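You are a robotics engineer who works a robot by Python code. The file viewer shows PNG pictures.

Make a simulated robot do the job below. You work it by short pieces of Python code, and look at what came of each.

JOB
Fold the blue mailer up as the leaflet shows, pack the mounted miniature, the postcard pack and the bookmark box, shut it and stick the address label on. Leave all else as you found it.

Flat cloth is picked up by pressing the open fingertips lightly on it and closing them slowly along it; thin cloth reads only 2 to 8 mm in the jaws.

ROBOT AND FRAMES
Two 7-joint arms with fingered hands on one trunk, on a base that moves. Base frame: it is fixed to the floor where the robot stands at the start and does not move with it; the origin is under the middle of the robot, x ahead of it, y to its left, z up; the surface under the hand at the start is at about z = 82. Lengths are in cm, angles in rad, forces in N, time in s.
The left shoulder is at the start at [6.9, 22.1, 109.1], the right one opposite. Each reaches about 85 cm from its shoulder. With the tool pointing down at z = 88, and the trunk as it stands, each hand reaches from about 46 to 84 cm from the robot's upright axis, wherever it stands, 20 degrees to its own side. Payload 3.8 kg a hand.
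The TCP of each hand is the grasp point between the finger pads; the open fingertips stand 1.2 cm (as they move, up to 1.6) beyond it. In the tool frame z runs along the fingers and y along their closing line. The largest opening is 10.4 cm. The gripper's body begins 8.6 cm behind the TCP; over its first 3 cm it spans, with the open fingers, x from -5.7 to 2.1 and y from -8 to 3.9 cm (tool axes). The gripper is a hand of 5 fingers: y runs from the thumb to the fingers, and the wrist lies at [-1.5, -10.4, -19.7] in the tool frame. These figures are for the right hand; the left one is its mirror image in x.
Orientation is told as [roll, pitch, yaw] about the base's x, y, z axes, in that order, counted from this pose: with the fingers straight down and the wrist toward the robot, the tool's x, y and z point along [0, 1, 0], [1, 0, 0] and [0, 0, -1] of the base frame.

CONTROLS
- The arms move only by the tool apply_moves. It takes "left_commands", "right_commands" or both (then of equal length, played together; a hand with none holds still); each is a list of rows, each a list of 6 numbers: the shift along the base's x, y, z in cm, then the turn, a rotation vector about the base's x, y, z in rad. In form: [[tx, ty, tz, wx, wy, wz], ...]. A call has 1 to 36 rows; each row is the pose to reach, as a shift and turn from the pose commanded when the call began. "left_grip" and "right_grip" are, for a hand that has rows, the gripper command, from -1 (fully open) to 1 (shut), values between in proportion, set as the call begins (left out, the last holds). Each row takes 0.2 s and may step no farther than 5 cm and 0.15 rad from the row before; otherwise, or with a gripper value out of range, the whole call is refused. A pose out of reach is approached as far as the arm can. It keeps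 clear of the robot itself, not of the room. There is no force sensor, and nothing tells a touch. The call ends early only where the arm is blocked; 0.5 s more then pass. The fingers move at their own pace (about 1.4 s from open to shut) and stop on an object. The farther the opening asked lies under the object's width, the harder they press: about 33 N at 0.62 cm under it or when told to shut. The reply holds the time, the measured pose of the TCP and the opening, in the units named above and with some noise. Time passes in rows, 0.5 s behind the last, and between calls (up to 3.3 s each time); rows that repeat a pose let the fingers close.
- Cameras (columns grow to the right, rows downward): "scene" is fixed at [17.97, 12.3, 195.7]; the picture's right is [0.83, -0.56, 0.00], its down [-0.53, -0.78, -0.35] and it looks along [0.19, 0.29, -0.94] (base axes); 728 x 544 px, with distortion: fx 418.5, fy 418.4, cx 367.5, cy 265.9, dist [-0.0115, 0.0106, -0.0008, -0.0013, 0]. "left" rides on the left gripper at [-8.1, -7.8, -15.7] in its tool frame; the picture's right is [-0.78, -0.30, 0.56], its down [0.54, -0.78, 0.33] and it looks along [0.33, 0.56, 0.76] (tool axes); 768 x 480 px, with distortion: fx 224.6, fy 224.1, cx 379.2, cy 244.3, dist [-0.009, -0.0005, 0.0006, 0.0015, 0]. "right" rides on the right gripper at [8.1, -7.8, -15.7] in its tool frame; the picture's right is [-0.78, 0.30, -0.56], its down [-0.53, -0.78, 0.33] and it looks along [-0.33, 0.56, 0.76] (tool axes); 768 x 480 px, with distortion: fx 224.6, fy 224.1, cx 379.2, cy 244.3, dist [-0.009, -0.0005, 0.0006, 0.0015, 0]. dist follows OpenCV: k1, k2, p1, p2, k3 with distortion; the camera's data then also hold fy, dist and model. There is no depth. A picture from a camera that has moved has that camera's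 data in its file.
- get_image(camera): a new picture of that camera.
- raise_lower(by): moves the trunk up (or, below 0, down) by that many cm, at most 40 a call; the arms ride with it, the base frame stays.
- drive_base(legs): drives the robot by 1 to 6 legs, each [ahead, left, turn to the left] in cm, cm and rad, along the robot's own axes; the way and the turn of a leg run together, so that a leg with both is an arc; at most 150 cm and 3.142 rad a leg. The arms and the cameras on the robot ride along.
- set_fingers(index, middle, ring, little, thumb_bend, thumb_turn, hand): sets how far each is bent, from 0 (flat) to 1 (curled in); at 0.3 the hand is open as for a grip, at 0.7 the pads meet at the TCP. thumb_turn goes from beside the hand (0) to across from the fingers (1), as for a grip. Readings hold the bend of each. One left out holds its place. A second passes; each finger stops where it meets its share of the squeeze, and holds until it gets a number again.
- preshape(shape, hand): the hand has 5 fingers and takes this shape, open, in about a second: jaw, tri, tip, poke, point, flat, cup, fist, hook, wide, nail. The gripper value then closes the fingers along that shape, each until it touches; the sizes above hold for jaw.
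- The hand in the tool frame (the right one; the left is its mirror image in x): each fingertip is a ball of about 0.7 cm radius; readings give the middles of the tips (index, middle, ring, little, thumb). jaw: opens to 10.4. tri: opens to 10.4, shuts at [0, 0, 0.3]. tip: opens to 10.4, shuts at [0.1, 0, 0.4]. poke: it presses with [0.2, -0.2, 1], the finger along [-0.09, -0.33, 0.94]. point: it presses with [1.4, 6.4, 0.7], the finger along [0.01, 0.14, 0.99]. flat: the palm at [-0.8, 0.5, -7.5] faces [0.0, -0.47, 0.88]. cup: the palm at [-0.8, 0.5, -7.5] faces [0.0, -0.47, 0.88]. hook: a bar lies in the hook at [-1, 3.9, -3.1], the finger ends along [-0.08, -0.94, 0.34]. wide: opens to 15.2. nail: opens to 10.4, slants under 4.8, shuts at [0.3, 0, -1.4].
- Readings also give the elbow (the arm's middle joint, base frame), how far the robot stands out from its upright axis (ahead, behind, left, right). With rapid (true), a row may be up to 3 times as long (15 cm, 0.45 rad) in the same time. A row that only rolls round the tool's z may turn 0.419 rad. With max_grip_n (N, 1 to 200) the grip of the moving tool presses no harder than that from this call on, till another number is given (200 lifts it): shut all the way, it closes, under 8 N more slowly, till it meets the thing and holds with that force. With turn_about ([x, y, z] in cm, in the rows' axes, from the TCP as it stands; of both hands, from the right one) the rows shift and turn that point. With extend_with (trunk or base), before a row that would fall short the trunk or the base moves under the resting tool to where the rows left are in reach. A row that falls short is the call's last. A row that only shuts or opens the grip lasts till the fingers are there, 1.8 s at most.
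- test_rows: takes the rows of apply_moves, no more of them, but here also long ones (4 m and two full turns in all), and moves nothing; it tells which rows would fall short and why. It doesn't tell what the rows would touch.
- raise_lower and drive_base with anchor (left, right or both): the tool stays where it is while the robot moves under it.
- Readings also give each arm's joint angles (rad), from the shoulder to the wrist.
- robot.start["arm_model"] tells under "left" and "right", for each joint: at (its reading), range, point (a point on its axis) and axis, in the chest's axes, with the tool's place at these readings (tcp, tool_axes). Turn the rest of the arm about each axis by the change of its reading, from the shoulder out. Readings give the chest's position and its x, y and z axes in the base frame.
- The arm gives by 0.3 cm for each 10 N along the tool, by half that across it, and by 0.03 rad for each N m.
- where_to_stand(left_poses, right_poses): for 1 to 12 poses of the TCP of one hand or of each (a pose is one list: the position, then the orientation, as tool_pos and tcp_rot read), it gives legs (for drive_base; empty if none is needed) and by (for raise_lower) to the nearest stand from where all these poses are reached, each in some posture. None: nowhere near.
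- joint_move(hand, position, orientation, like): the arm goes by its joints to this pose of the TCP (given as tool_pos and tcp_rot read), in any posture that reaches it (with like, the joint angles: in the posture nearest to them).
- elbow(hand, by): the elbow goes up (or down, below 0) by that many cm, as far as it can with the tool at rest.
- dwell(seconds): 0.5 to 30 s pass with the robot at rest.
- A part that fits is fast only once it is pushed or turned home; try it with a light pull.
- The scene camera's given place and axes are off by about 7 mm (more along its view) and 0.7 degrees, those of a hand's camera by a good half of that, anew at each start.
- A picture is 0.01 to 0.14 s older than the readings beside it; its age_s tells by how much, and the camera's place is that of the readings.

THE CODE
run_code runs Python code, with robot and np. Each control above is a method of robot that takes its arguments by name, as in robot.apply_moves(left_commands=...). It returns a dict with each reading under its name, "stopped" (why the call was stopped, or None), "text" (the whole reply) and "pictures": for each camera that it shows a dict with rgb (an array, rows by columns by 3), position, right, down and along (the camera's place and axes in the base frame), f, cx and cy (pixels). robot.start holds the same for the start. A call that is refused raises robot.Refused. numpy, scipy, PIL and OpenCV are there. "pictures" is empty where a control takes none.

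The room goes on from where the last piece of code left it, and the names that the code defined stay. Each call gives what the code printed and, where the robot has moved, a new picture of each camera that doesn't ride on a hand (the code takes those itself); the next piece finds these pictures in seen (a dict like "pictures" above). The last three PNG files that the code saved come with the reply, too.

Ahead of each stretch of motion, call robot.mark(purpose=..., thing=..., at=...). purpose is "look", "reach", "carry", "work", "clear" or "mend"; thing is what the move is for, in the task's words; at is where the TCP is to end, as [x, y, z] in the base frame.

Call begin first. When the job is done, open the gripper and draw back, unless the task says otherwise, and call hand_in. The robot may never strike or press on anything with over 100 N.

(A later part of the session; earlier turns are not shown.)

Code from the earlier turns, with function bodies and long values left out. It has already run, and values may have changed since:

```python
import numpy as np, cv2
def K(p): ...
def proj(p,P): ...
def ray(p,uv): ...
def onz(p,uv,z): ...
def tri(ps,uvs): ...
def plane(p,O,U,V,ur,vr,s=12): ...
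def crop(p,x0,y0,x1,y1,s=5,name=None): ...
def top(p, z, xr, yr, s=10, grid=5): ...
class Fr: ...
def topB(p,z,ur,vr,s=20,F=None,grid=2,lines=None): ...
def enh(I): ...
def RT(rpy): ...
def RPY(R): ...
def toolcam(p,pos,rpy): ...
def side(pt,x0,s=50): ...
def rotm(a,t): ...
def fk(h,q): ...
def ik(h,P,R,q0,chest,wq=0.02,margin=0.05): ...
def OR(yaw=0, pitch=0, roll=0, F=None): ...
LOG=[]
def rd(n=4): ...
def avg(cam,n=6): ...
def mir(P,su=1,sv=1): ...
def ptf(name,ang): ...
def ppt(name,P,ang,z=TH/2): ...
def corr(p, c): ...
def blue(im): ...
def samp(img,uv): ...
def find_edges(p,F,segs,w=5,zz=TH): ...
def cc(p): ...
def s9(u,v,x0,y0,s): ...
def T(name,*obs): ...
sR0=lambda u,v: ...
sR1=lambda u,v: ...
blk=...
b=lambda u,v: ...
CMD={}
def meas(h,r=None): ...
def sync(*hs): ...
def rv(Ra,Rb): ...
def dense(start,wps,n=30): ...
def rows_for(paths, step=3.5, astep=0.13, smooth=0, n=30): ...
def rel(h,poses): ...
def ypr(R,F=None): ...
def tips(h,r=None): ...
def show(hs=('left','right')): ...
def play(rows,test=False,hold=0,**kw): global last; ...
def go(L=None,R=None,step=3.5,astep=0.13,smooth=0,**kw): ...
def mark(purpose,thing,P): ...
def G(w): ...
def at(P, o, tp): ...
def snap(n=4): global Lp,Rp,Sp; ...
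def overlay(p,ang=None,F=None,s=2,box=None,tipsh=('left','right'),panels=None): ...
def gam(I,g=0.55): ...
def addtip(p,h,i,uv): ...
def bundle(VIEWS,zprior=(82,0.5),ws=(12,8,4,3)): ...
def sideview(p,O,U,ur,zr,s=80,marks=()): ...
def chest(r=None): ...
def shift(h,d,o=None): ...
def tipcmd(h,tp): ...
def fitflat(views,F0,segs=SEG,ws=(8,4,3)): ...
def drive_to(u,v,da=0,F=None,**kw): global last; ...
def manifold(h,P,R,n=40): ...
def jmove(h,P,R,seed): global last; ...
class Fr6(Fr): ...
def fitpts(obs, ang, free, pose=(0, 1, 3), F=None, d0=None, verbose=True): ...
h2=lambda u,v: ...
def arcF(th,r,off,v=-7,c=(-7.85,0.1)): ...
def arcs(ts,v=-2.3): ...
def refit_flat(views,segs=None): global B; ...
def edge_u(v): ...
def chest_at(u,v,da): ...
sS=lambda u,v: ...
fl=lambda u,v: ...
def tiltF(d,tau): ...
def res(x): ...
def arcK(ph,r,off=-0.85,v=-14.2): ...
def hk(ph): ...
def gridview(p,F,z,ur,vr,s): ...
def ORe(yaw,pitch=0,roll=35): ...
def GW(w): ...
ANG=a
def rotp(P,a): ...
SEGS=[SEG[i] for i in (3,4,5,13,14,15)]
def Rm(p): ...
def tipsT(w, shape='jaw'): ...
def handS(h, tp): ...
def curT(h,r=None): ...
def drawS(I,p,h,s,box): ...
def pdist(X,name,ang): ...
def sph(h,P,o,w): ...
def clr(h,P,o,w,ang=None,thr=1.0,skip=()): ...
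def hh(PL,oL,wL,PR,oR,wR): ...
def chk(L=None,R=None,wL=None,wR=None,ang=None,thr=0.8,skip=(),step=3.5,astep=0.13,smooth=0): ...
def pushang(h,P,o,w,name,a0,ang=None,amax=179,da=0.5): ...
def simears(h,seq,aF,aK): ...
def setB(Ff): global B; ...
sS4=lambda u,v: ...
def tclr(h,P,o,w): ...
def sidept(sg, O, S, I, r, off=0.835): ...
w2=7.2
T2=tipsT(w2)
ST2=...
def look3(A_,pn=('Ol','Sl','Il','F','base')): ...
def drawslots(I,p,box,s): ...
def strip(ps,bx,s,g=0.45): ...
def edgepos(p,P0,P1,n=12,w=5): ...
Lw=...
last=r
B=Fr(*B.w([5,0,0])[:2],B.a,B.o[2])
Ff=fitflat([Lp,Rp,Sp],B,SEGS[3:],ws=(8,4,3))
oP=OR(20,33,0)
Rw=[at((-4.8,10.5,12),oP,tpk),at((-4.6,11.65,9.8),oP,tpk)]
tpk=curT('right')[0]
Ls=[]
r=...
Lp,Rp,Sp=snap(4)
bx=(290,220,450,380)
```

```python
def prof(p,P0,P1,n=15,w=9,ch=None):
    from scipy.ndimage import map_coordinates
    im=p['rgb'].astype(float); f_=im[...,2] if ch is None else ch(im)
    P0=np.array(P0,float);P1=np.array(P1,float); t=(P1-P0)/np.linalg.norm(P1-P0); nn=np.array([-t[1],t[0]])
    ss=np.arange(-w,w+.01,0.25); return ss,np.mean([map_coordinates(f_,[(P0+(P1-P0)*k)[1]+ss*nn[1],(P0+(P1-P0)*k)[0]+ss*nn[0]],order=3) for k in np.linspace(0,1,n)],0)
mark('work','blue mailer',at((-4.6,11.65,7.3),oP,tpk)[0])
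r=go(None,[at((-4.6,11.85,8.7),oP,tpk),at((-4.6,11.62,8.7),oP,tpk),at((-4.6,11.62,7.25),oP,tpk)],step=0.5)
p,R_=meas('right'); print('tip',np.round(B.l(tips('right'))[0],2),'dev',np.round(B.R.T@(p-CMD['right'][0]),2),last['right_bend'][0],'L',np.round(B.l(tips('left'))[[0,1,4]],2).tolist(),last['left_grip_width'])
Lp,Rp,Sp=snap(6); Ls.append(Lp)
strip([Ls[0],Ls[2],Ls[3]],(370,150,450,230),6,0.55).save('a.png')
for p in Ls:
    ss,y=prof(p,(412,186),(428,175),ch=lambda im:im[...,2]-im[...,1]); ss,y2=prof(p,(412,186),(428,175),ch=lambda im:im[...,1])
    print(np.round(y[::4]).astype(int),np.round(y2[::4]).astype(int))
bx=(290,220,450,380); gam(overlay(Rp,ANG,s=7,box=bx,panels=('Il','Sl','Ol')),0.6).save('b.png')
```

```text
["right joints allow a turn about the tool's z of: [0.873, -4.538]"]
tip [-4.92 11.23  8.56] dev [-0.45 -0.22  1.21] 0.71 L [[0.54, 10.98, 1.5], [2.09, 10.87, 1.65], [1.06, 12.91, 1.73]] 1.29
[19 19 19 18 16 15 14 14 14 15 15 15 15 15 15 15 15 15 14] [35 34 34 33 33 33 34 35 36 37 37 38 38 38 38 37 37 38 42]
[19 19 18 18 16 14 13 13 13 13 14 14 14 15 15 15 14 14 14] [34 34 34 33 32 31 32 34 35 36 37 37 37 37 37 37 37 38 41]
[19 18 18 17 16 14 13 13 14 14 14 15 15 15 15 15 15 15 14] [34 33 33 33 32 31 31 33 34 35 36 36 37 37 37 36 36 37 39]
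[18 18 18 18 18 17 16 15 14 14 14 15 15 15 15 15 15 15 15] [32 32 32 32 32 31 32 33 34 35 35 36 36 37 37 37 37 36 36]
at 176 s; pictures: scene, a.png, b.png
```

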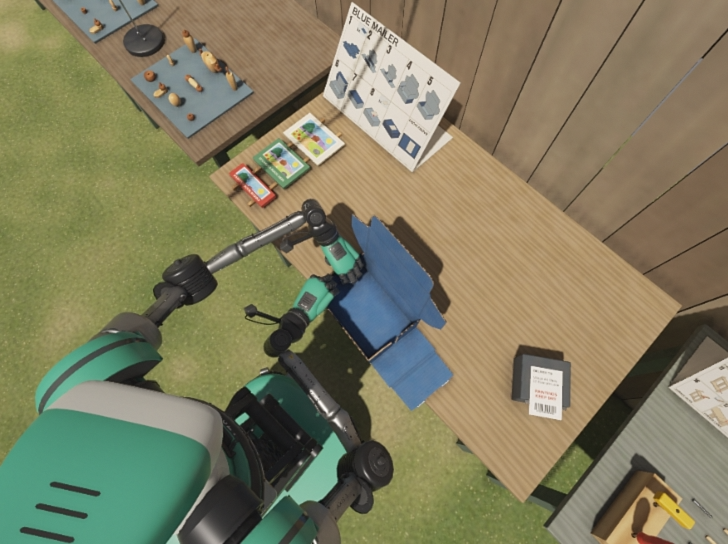

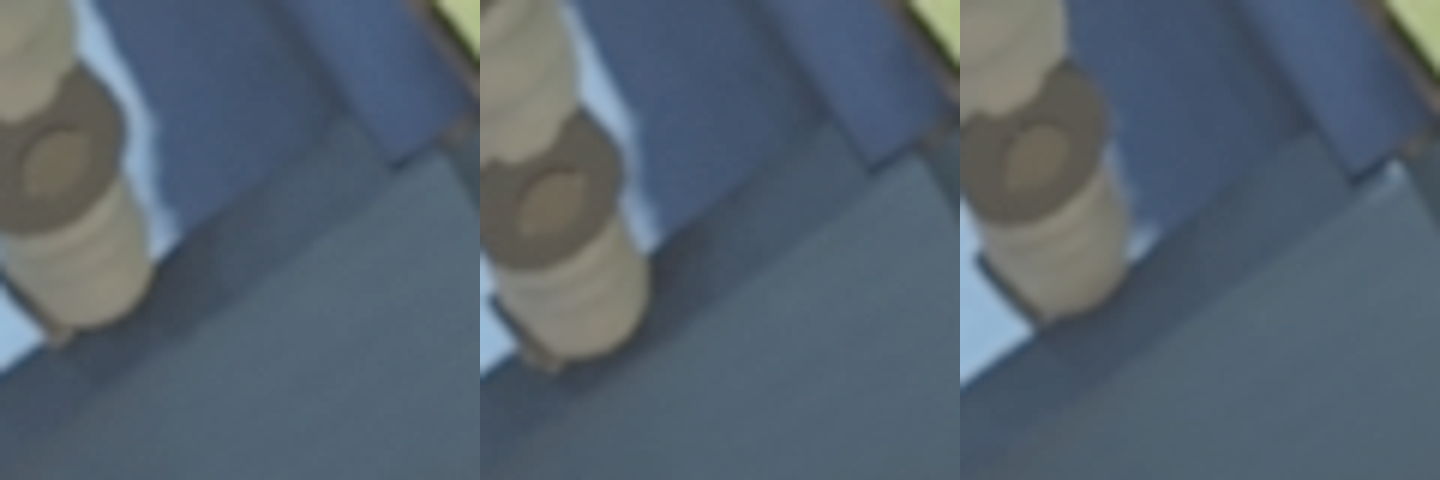

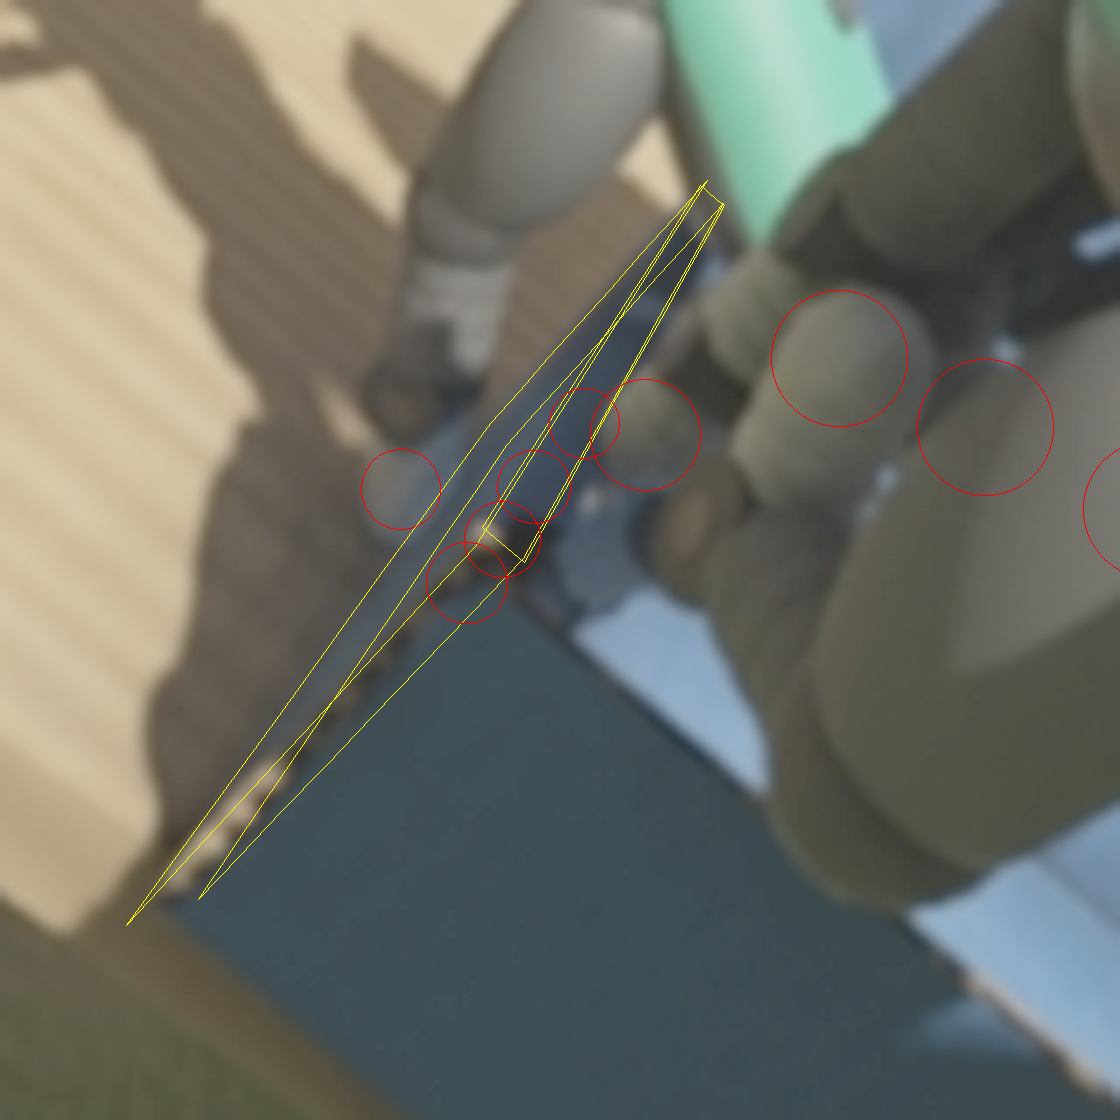

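```python
mark('work','blue mailer',(0.9,11.4,1.7))
r=robot.set_fingers(thumb_bend=0.5,hand='left'); last=r; LOG.append(r); show(['left'])
r=go([shift('left',[0,-0.9,0.0])],None,step=0.15); show()
r=go([shift('left',[0,-0.9,0.15])],None,step=0.45); show(['left'])
mark('clear','blue mailer',(-5,3,14))
r=go(None,[at((-4.6,11.6,10),oP,tpk),at((-4.6,2,13),OR(45,22,0),tpk)],step=[1,3],smooth=4)
show()
Lp,Rp,Sp=snap(6)
Ff=fitflat([Lp,Rp,Sp],B,SEGS[3:],ws=(8,4,3)); print(np.round(B.l(Ff.o),2),np.degrees(Ff.a-B.a))
gam(overlay(Sp,ANG,F=Ff,s=9,box=(300,235,420,355),panels=('Il','Sl','Ol','base')),0.7).save('a.png')
gam(overlay(Rp,ANG,F=Ff,s=2,panels=('Il','Sl','Ol','base')),0.6).save('b.png')
```

```text
left: tcp [ 1.   12.84  1.76] ypr [-89.    0.2   0. ] dev [0.09 0.05 0.21] [-0.004 -0.    -0.   ] w 3.8 idx [ 0.45 10.86  1.34] mid [ 2.04 10.83  1.6 ] thumb [ 1.34 16.05  1.36]
   bend [0.6, 0.61, 0.61, 0.62, 0.57, 1.0] q [0.962, 0.459, -0.721, 1.141, 1.438, -1.52, -1.337] elbow [-31.  28.  20.]
["left joints allow a turn about the tool's z of: [0.873, -1.222]"]
left: tcp [ 1.05 11.98  1.58] ypr [-89.    0.2   0. ] dev [0.14 0.09 0.03] [-0.004 -0.    -0.   ] w 3.84 idx [ 0.49 10.07  1.2 ] mid [2.09 9.96 1.42] thumb [ 1.49 15.23  1.28]
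   bend [0.61, 0.62, 0.61, 0.62, 0.52, 1.0] q [0.962, 0.447, -0.724, 1.15, 1.429, -1.513, -1.319] elbow [-30.  27.  20.]
right: tcp [-4.88 10.89  8.25] ypr [19.8 33.5  0.2] dev [-0.25 -0.32  0.73] [ 0.006 -0.007 -0.001] w 0.0 idx [-4.69 11.21  8.11] mid [-7.34  9.01 11.94] thumb [-7.4  10.59 11.5 ]
   bend [0.7, 0.93, 0.95, 0.96, 1.0, 1.0] q [0.798, 0.18, -1.323, 1.834, -0.426, -1.358, 1.255] elbow [-23. -30.  14.]
["left joints allow a turn about the tool's z of: [0.873, -1.222]"]
left: tcp [ 0.93 11.06  1.61] ypr [-89.    0.2   0. ] dev [ 0.02  0.07 -0.09] [-0.004 -0.    -0.   ] w 3.84 idx [0.36 9.16 1.23] mid [1.96 9.05 1.45] thumb [ 1.37 14.32  1.31]
   bend [0.61, 0.62, 0.61, 0.62, 0.52, 1.0] q [0.96, 0.436, -0.73, 1.162, 1.422, -1.508, -1.3] elbow [-30.  27.  20.]
["right joints allow a turn about the tool's z of: [1.571, -3.84]"]
left: tcp [ 0.98 11.13  1.6 ] ypr [-89.    0.3  -0.1] dev [ 0.07  0.14 -0.1 ] [-0.006  0.002 -0.   ] w 3.84 idx [0.42 9.23 1.22] mid [2.02 9.12 1.44] thumb [ 1.42 14.39  1.29]
   bend [0.61, 0.62, 0.61, 0.62, 0.52, 1.0] q [0.96, 0.438, -0.73, 1.166, 1.424, -1.51, -1.299] elbow [-30.  27.  20.]
right: tcp [-4.28  1.63 13.45] ypr [45.2 21.9  0. ] dev [ 0.14 -0.03  0.15] [-0.001  0.001  0.004] w 0.0 idx [-4.41  1.69 13.09] mid [-5.14 -0.55 17.66] thumb [-5.95  0.79 17.12]
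   bend [0.71, 0.93, 0.95, 0.96, 1.0, 1.0] q [0.934, 0.667, -1.1, 2.169, 0.408, -1.037, 0.77] elbow [-21. -43.  20.]
[19] 0.33239851718016483
[0.   0.15 0.  ] 0.22047826873128998
at 182 s; pictures: scene, a.png, b.png
```

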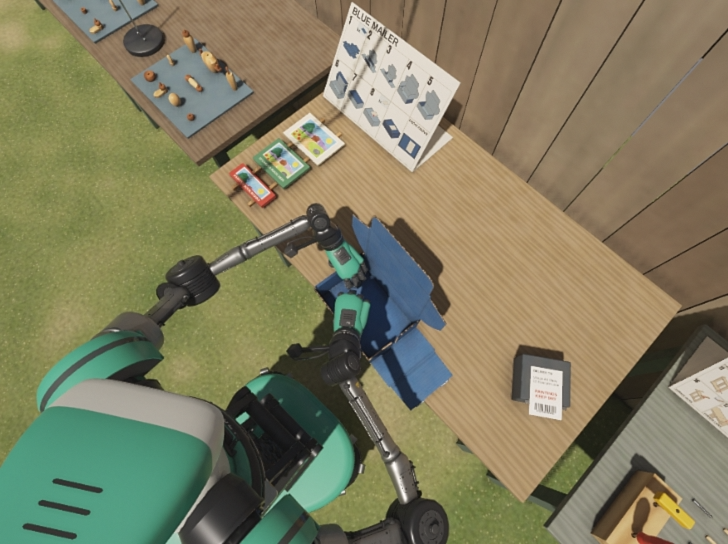

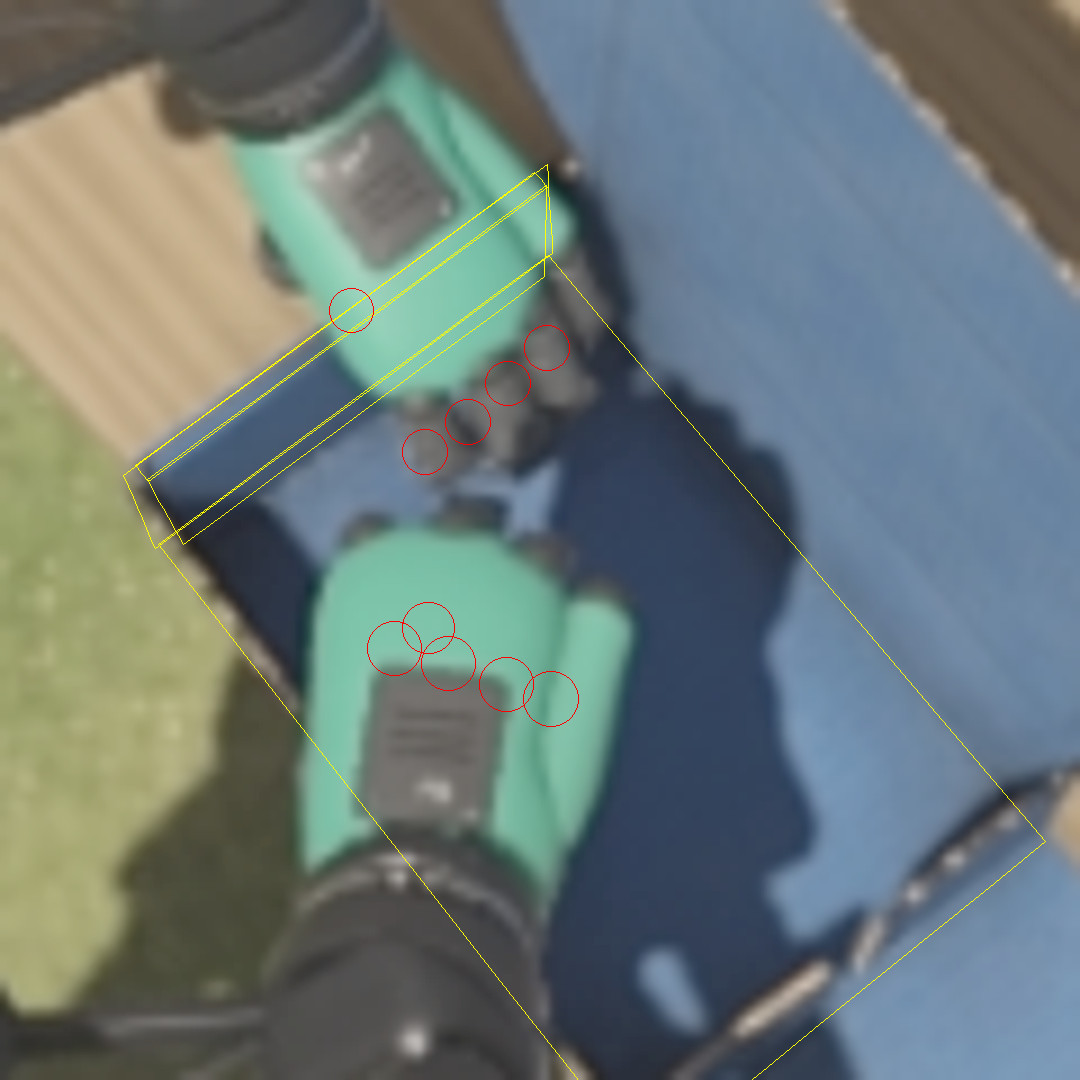

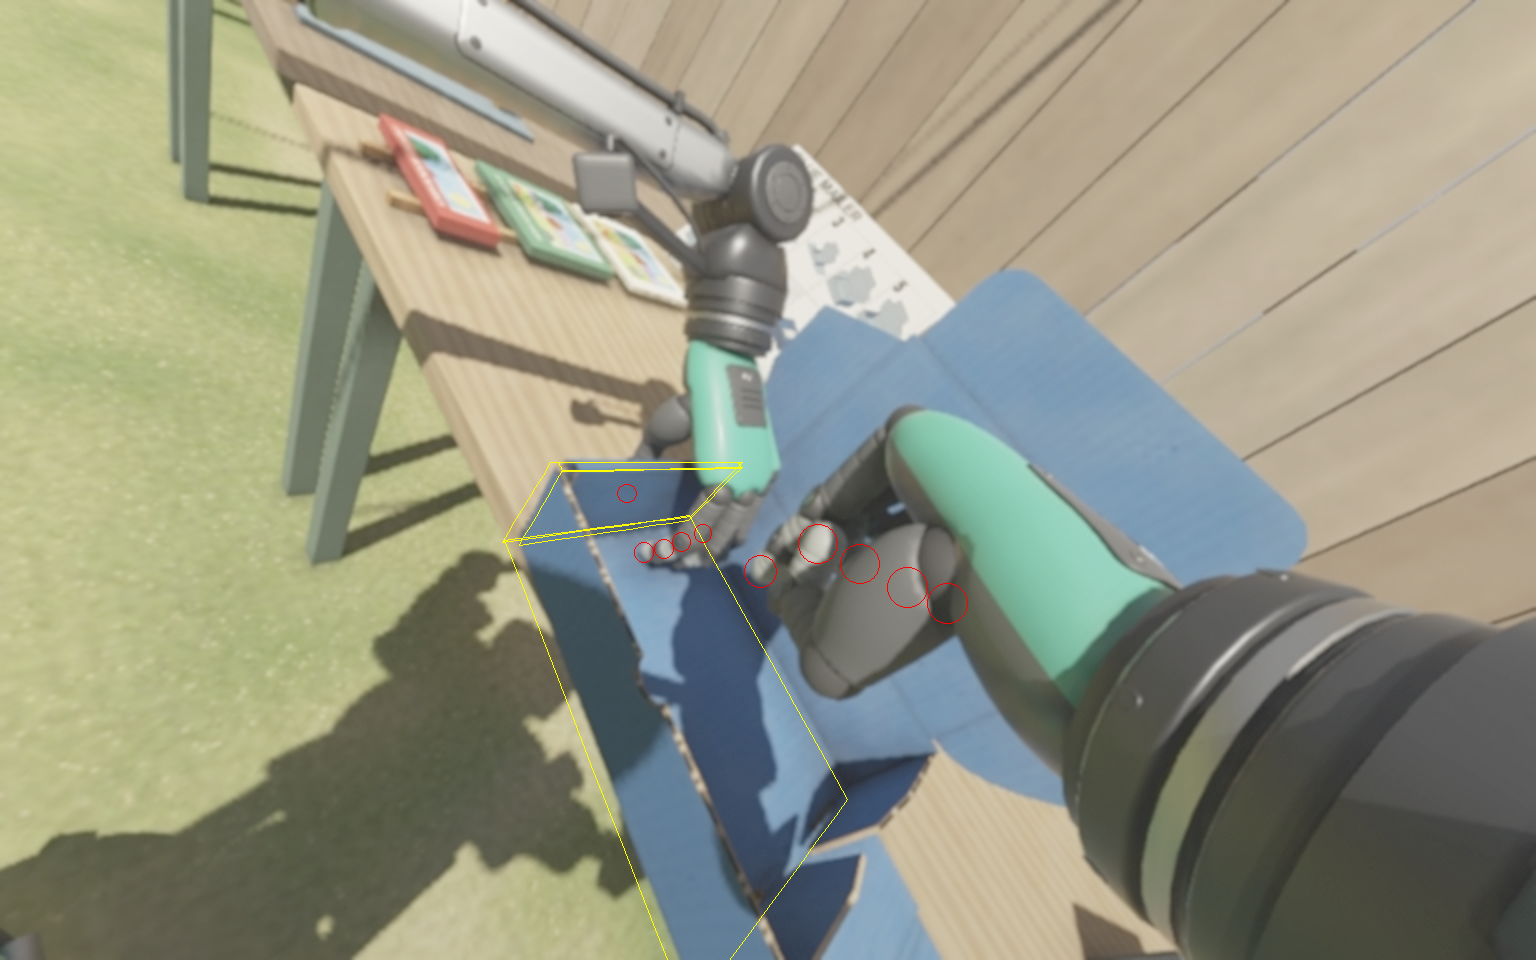

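```python
setB(Ff)
Rp=avg('right',10); Rp['rd']=last
a=gam(crop(Rp,265,220,365,300,12),0.5); a.save('b.png')
gam(crop(Sp,312,272,352,302,28),0.6).save('a.png')
print([round(edge_u(v),1) for v in (-27,-20,-12,0,12)]); x,y,hd=last['robot x, y, heading']; print('robot',B.l([x,y,0]),np.degrees(hd-B.a))
```

```text
[-2.7, -3.4, -4.1, -5.3, -6.4]
robot [-50.428  -9.398 -82.11 ] 8.855243672509863
at 182 s; pictures: b.png, a.png
```

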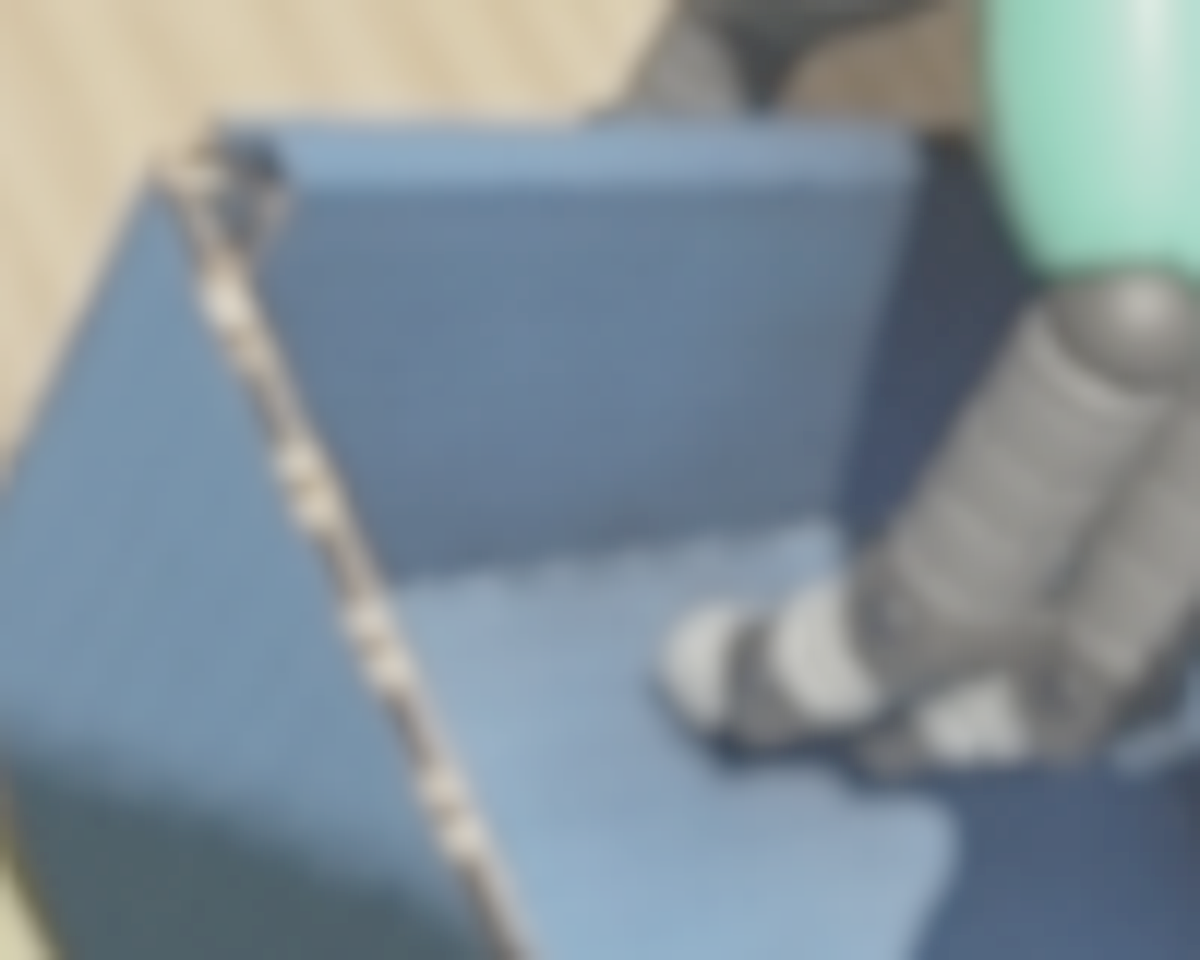

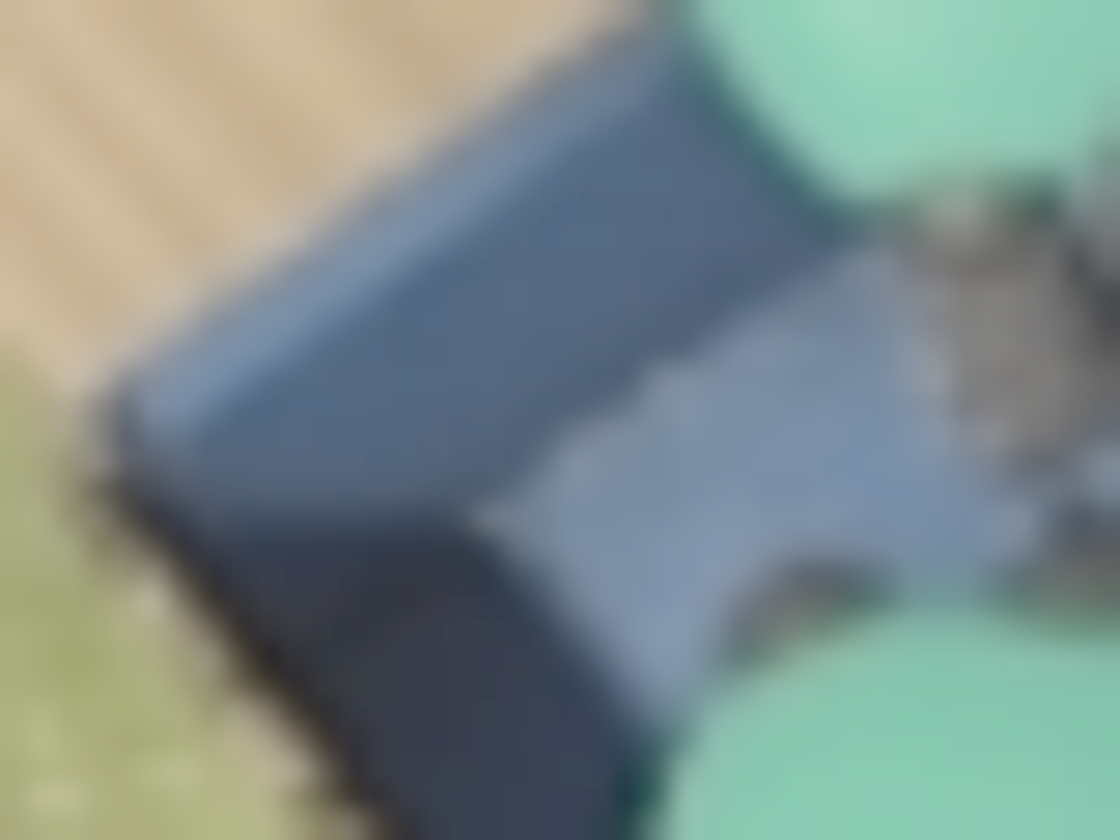

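```python
w1=6.5; thR=tipsT(w1)[4]; oSR=OR(62,58,0)
Lw=[((0.9,11.8,9.8),OR(-89,0,0)),((0.6,7,11),OR(-88,0,3)),((0.3,3.3,8),OR(-86,0,6)),((0.3,3.3,2.2),OR(-86,0,6)),((0.3,3.3,0.5),OR(-86,0,6))]
Rw=[((-4.5,-8,13.5),OR(50,30,0)),((-4.8,-20,11),OR(56,43,0)),at((-6.5,-31,3.5),OR(60,54,0),thR),at((-8.0,-31,-1.6),oSR,thR),at((-5.7,-25.4,-2.2),oSR,thR)]
chk(Lw,Rw,wL=lambda i:min(6.5,3.8+i),wR=6.5,smooth=6,step=[3.5,3.5,3.5,3,1.6])
print(tclr('right',*Rw[-1],w1))
go(Lw,Rw,smooth=6,step=[3.5,3.5,3.5,3,1.6],test=True)
q=last['right_joint angles']
for P,o in Rw: q,e,pts=ik('right',B.w(P),o,q,chest())
for O,g,pit,yw,rr in ST2:
    v,z=sidept(-1,O,g/2,g/2,rr); P,o=at((0.8,v,z),OR(-yw,pit,0),T2[1])
    A_=dict(ANG,Or=O,Sr=g/2,Ir=g/2); q,e,pts=ik('right',B.w(P),o,q,chest())
    X,r_,tg=sph('left',(0.3,3.3,1.35),OR(-86,0,6),6.5)
    print(O,g,np.round([v,z],1),hh((0.3,3.3,1.35),OR(-86,0,6),6.5,P,o,w2),'L-wall',round((pdist(X,'Ir',A_)-r_).min(),1),np.round(q,2),round(e,2),np.round(B.l(pts[5]),0))
print(np.round(B.l(np.array(blk)),0) if np.array(blk).shape[1]==3 else blk)
```

```text
0 L[ 0.9 11.2  4.6]  []  R[-4.4 -1.8 13.4]  []   
 1 L[ 0.9 11.5  7.4]  []  R[-4.5 -5.2 13.4]  []   
 2 L[ 0.9 11.4  9.6]  []  R[-4.5 -8.6 13.3]  []   
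 3 L[ 0.8 10.2 10.2]  []  R[ -4.6 -11.9  12.7]  []   
 4 L[ 0.7  8.9 10.5]  []  R[ -4.7 -15.2  12. ]  []   
 5 L[ 0.6  7.6 10.8]  []  R[ -4.8 -18.5  11.3]  []   
 6 L[ 0.5  6.3 10.4]  []  R[ -4.9 -21.7  10.2]  []   
 7 L[0.4 5.1 9.4]  []  R[ -5.1 -24.7   8.9]  []   
 8 L[0.3 3.8 8.4]  []  R[ -5.3 -27.8   7.5]  []   
 9 L[0.3 3.3 6. ]  []  R[ -6.  -29.2   5.2]  []   
10 L[0.3 3.3 3.1]  []  R[ -6.8 -29.2   2.7]  ['z:THUMBtip -1.41']   
11 L[0.3 3.3 1.8]  ['base:IDXtip 0.51']  R[ -6.5 -27.9   1.8]  ['z:THUMBtip -2.34']   
12 L[0.3 3.3 1.4]  ['base:IDXtip 0.08', 'z:IDXtip 0.36']  R[ -6.  -26.5   1.7]  ['z:THUMBtip -2.50']   
13 L[0.3 3.3 0.9]  ['base:IDXtip -0.35', 'z:IDXtip -0.07']  R[ -5.4 -25.1   1.5]  ['Ir:thumb 0.69', 'z:THUMBtip -2.65']   
14 L[0.3 3.3 0.5]  ['base:IDXtip -0.78', 'z:IDXtip -0.50']  R[ -4.8 -23.7   1.4]  ['Ir:thumb -0.23', 'z:THUMBtip -2.80']   
left [ 1.08  0.54 -1.15  1.39  1.56 -1.11 -1.08]
right [-0.21  0.87 -0.17  1.67 -0.28  0.85  0.97]
(np.float64(2.13), 'THUMBtip')
15 rows: every row is in reach
left fingertips at the last pose, as now bent (base frame): [[32.3, 38.6, 82.2], [33.9, 38.7, 82.6], [35.6, 38.9, 83.1], [36.9, 39.0, 84.3], [32.7, 43.9, 82.4]]
right fingertips at the last pose, as now bent (base frame): [[29.3, 13.3, 83.3], [28.6, 8.9, 85.7], [29.7, 7.5, 85.9], [30.5, 6.4, 86.2], [27.4, 10.0, 85.5]]
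52 0 [-21.4  10.4] (np.float64(18.3), 'idx', 'IDXtip') L-wall 14.3 [ 0.47  1.1  -0.79  1.43 -0.09  1.12  1.06] 0.0 [ -3. -46.   9.]
70 15 [-16.2  13.3] (np.float64(14.8), 'idx', 'IDXtip') L-wall 12.2 [ 0.6   1.09 -0.84  1.53 -0.2   1.01  1.2 ] 0.0 [ -1. -41.  13.]
90 34 [-9.6 13.3] (np.float64(9.3), 'ring', 'MIDtip') L-wall 8.4 [ 0.75  0.98 -0.95  1.56 -0.38  0.91  1.36] 0.0 [  0. -34.  15.]
90 65 [-7.2 11.2] (np.float64(6.2), 'lit', 'RINGtip') L-wall 4.5 [ 0.94  0.97 -1.11  1.59 -0.61  0.84  1.59] 0.0 [  1. -31.  18.]
90 90 [-6.4  8.9] (np.float64(4.2), 'mid', 'MIDtip') L-wall 2.1 [ 1.12  0.96 -1.28  1.64 -0.86  0.79  1.86] 0.0 [  1. -28.  21.]
90 120 [-6.7  6. ] (np.float64(3.2), 'ring', 'ring') L-wall 2.3 [ 1.28  0.92 -1.44  1.65 -1.11  0.81  2.12] 0.0 [  1. -25.  23.]
90 150 [-8.3  3.7] (np.float64(3.8), 'idx', 'idx') L-wall 5.4 [ 1.36  0.9  -1.52  1.65 -1.26  0.87  2.26] 0.0 [  1. -24.  23.]
90 180 [-10.7   2.5] (np.float64(6.0), 'ring', 'ring') L-wall 8.5 [ 1.33  0.93 -1.5   1.66 -1.3   0.91  2.25] 0.0 [  1. -25.  23.]
[[ 23. -35.   7.]
 [ 31. -44.   7.]
 [ 23. -51.   7.]
 [ 15. -42.   7.]]
at 182 s; pictures: scene
```

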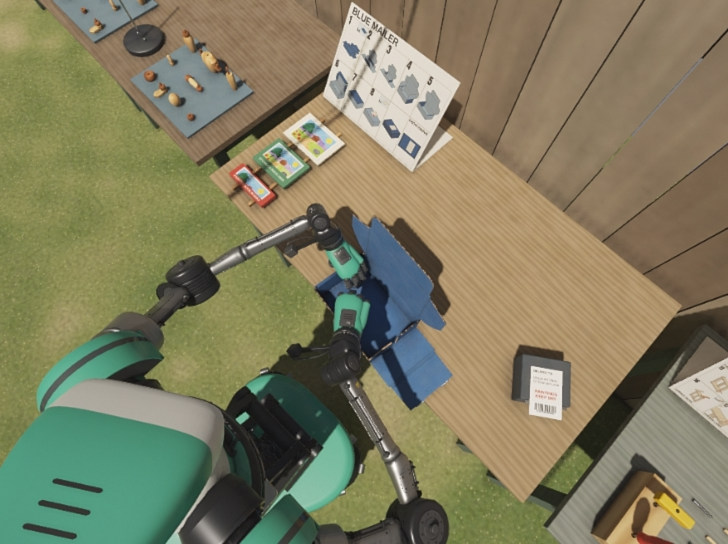

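```python
mark('reach','blue mailer',Rw[-1][0])
r=robot.preshape(shape='jaw',hand='right'); last=r; LOG.append(r)
r=go(Lw,Rw,smooth=6,step=[3.5,3.5,3.5,3,1.6],left_grip=G(6.5),right_grip=G(6.5))
show()
Lp,Rp,Sp=snap(3)
Ff=fitflat([Lp,Sp],B,SEGS[3:],ws=(8,4,3)); print(np.round(B.l(Ff.o),2),np.degrees(Ff.a-B.a))
overlay(Sp,ANG,s=4,box=(260,190,560,480)).save('a.png')
gam(overlay(Rp,ANG,s=2),0.7).save('b.png')
gam(overlay(Lp,ANG,s=2),0.7).save('c.png')
```

```text
["left joints allow a turn about the tool's z of: [1.92, -3.142]", "right joints allow a turn about the tool's z of: [3.84, -4.014]"]
left: tcp [0.43 3.34 1.43] ypr [-86.3   1.    6. ] dev [0.13 0.04 0.93] [-0.018 -0.    -0.005] w 6.44 idx [ 0.21 -0.49  1.  ] mid [ 1.8  -0.43  1.19] thumb [0.23 7.41 1.05]
   bend [0.46, 0.45, 0.45, 0.44, 0.45, 0.99] q [0.873, 0.41, -0.78, 1.384, 1.314, -1.332, -1.117] elbow [-31.  26.  17.]
right: tcp [ -4.89 -23.88   1.41] ypr [62.  57.8 -0.2] dev [-0.1  -0.19  0.05] [-0.005  0.001 -0.003] w 6.54 idx [ -4.27 -21.39   4.45] mid [ -2.8  -22.2    4.51] thumb [ -5.8  -25.55  -2.1 ]
   bend [0.45, 0.45, 0.45, 0.46, 0.45, 0.99] q [-0.199, 0.916, -0.213, 1.674, -0.208, 0.831, 0.916] elbow [-42. -53.  18.]
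[9, 4] 0.5232913829852381
[ 0.07 -2.63  0.  ] -0.10387604623158586
at 188 s; pictures: scene, a.png, b.png, c.png
```

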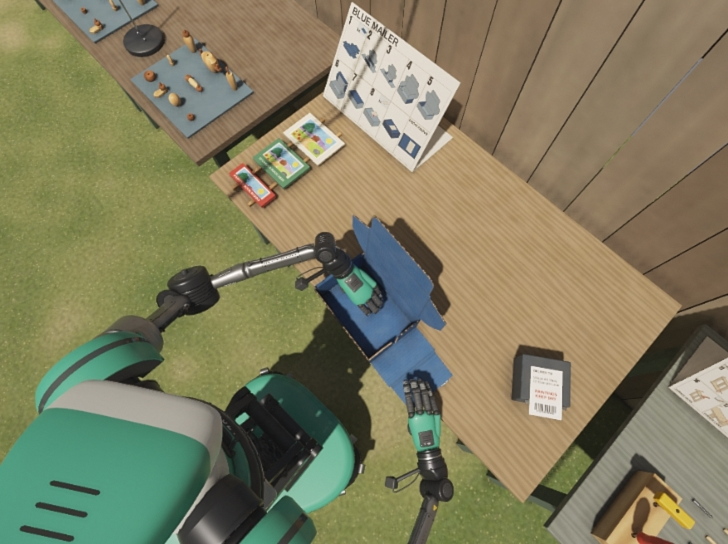

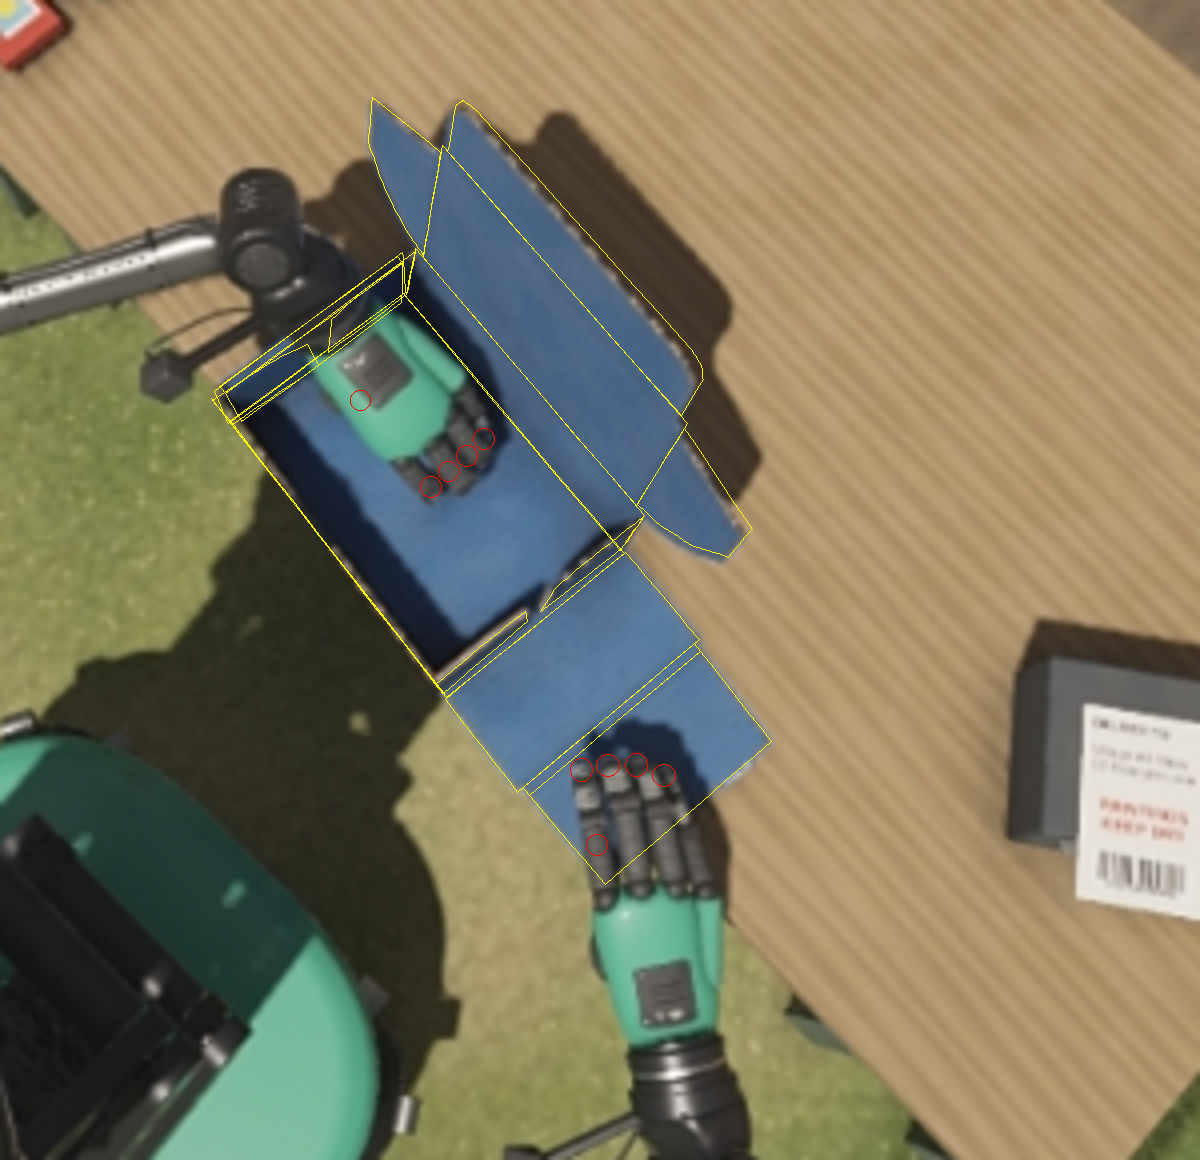

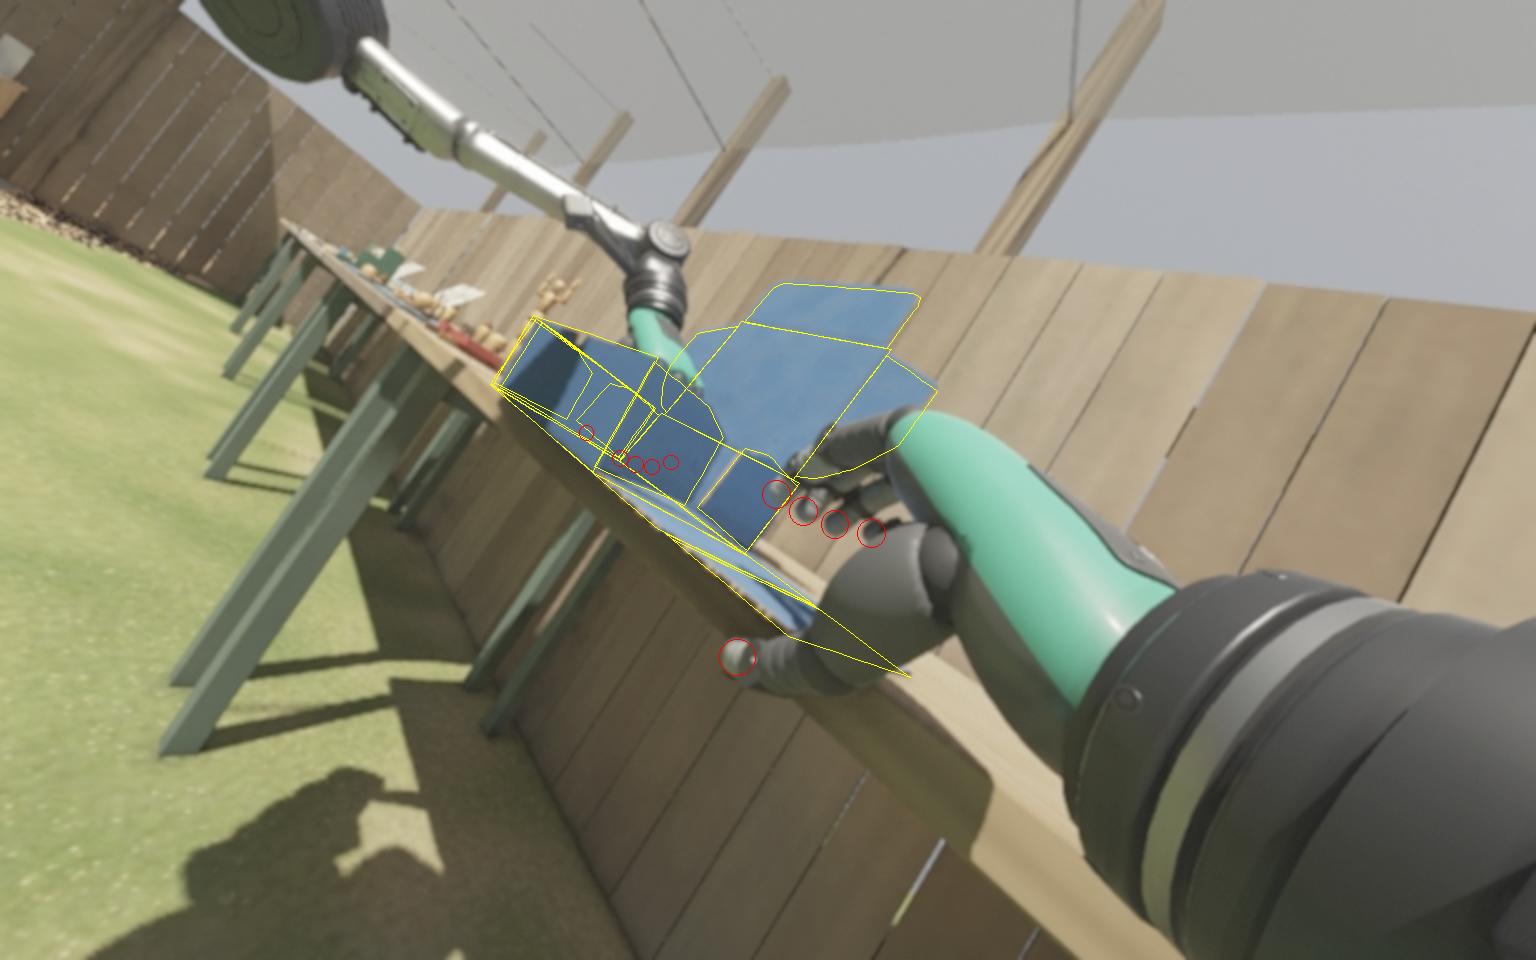

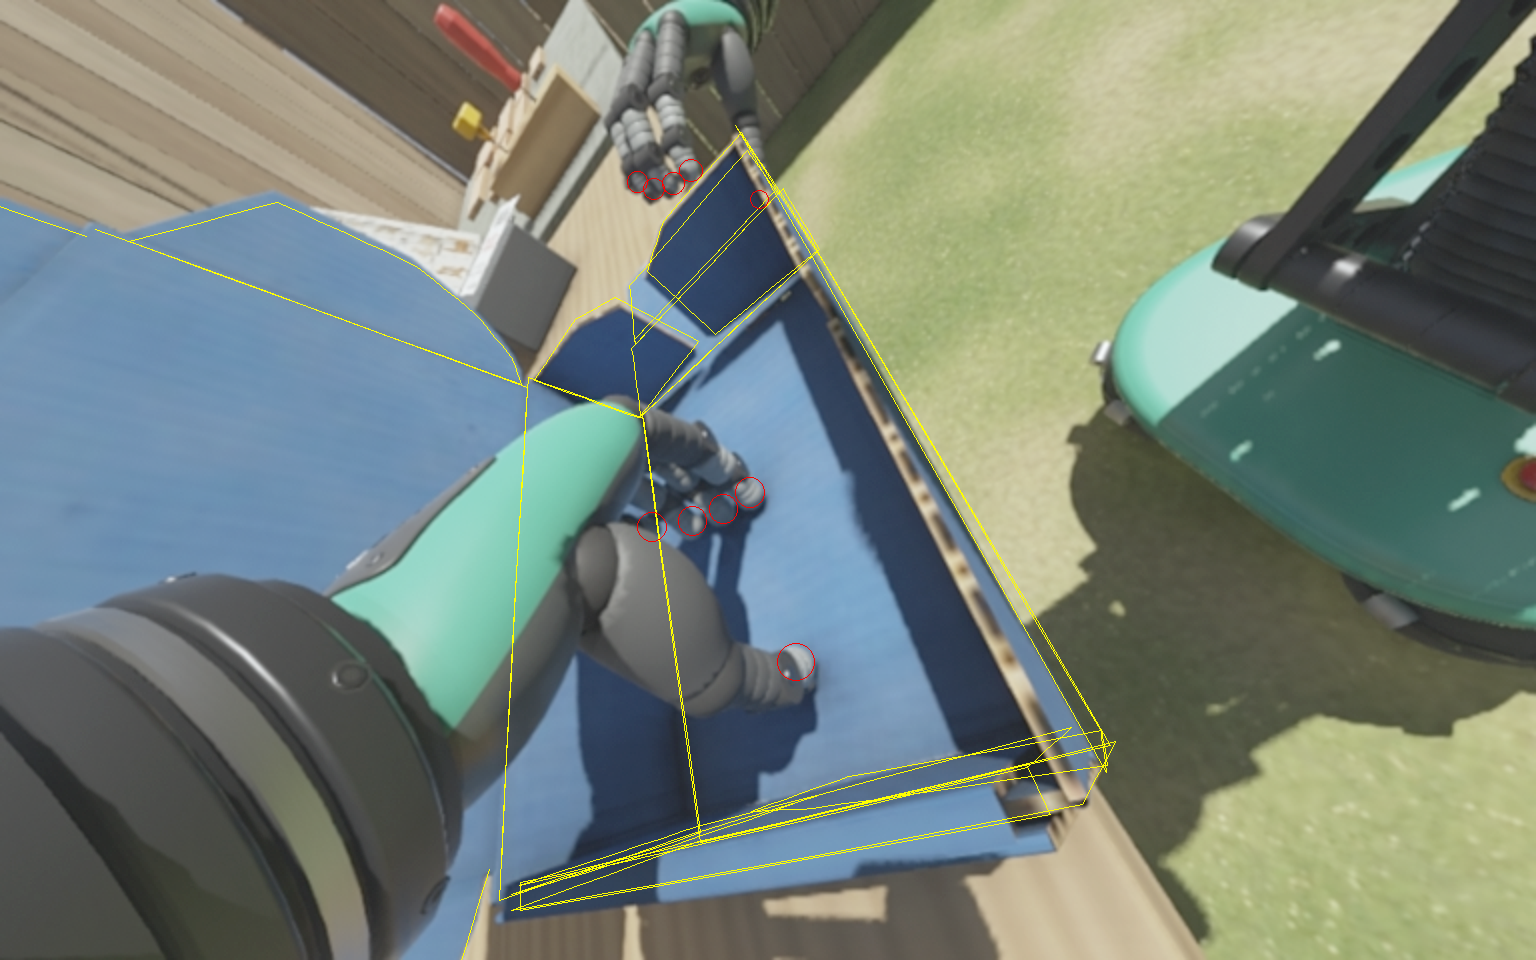

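```python
thR=curT('right')[4]
Rw=[at((-5.4,-25.2,0.3),oSR,thR),at((-5.0,-24.8,2.5),oSR,thR),at((-4.6,-24.0,5.0),oSR,thR)]
for O,g,u in [(30,17,-4.2),(45,22,-3.6),(60,26,-3),(75,30,-2.5),(90,34,-2.2),(90,46,-2.2)]:
    v,z=sidept(-1,O,g/2,g/2,4.7); Rw.append(at((u,v,z),oSR,thR))
print(hh(*shift('left',[0,0,0.9]),curT('left'),*Rw[-1],curT('right')))
mark('work','blue mailer',Rw[-1][0])
r=go(None,Rw,step=1.8,smooth=6)
show()
Lp,Rp,Sp=snap(3)
A_=dict(ANG,Or=90,Sr=23,Ir=23)
overlay(Sp,A_,s=4,box=(260,190,560,480)).save('a.png')
gam(overlay(Rp,A_,s=2),0.7).save('b.png')
gam(overlay(Lp,A_,s=2),0.7).save('c.png')
```

```text
(np.float64(8.4), 'idx', 'THUMBtip')
["right joints allow a turn about the tool's z of: [2.618, -4.363]"]
left: tcp [0.53 3.15 1.35] ypr [-86.3   0.5   6.2] dev [ 0.23 -0.15  0.85] [-0.008 -0.005 -0.005] w 5.63 idx [ 0.28 -0.34  1.  ] mid [ 1.9  -0.62  1.08] thumb [0.47 6.4  1.1 ]
   bend [0.49, 0.45, 0.45, 0.44, 0.5, 1.0] q [0.876, 0.408, -0.784, 1.386, 1.307, -1.33, -1.112] elbow [-31.  26.  18.]
right: tcp [-1.33 -7.67 15.53] ypr [62.2 57.6 -0.3] dev [-0.04 -0.18 -0.05] [-0.008  0.001 -0.001] w 6.92 idx [-0.71 -5.18 18.56] mid [ 0.76 -5.99 18.62] thumb [-2.16 -9.55 11.85]
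   bend [0.45, 0.45, 0.45, 0.46, 0.42, 1.0] q [0.339, 0.967, -0.621, 2.042, -0.283, 0.202, 1.192] elbow [-33. -52.  19.]
at 191 s; pictures: scene, a.png, b.png, c.png
```

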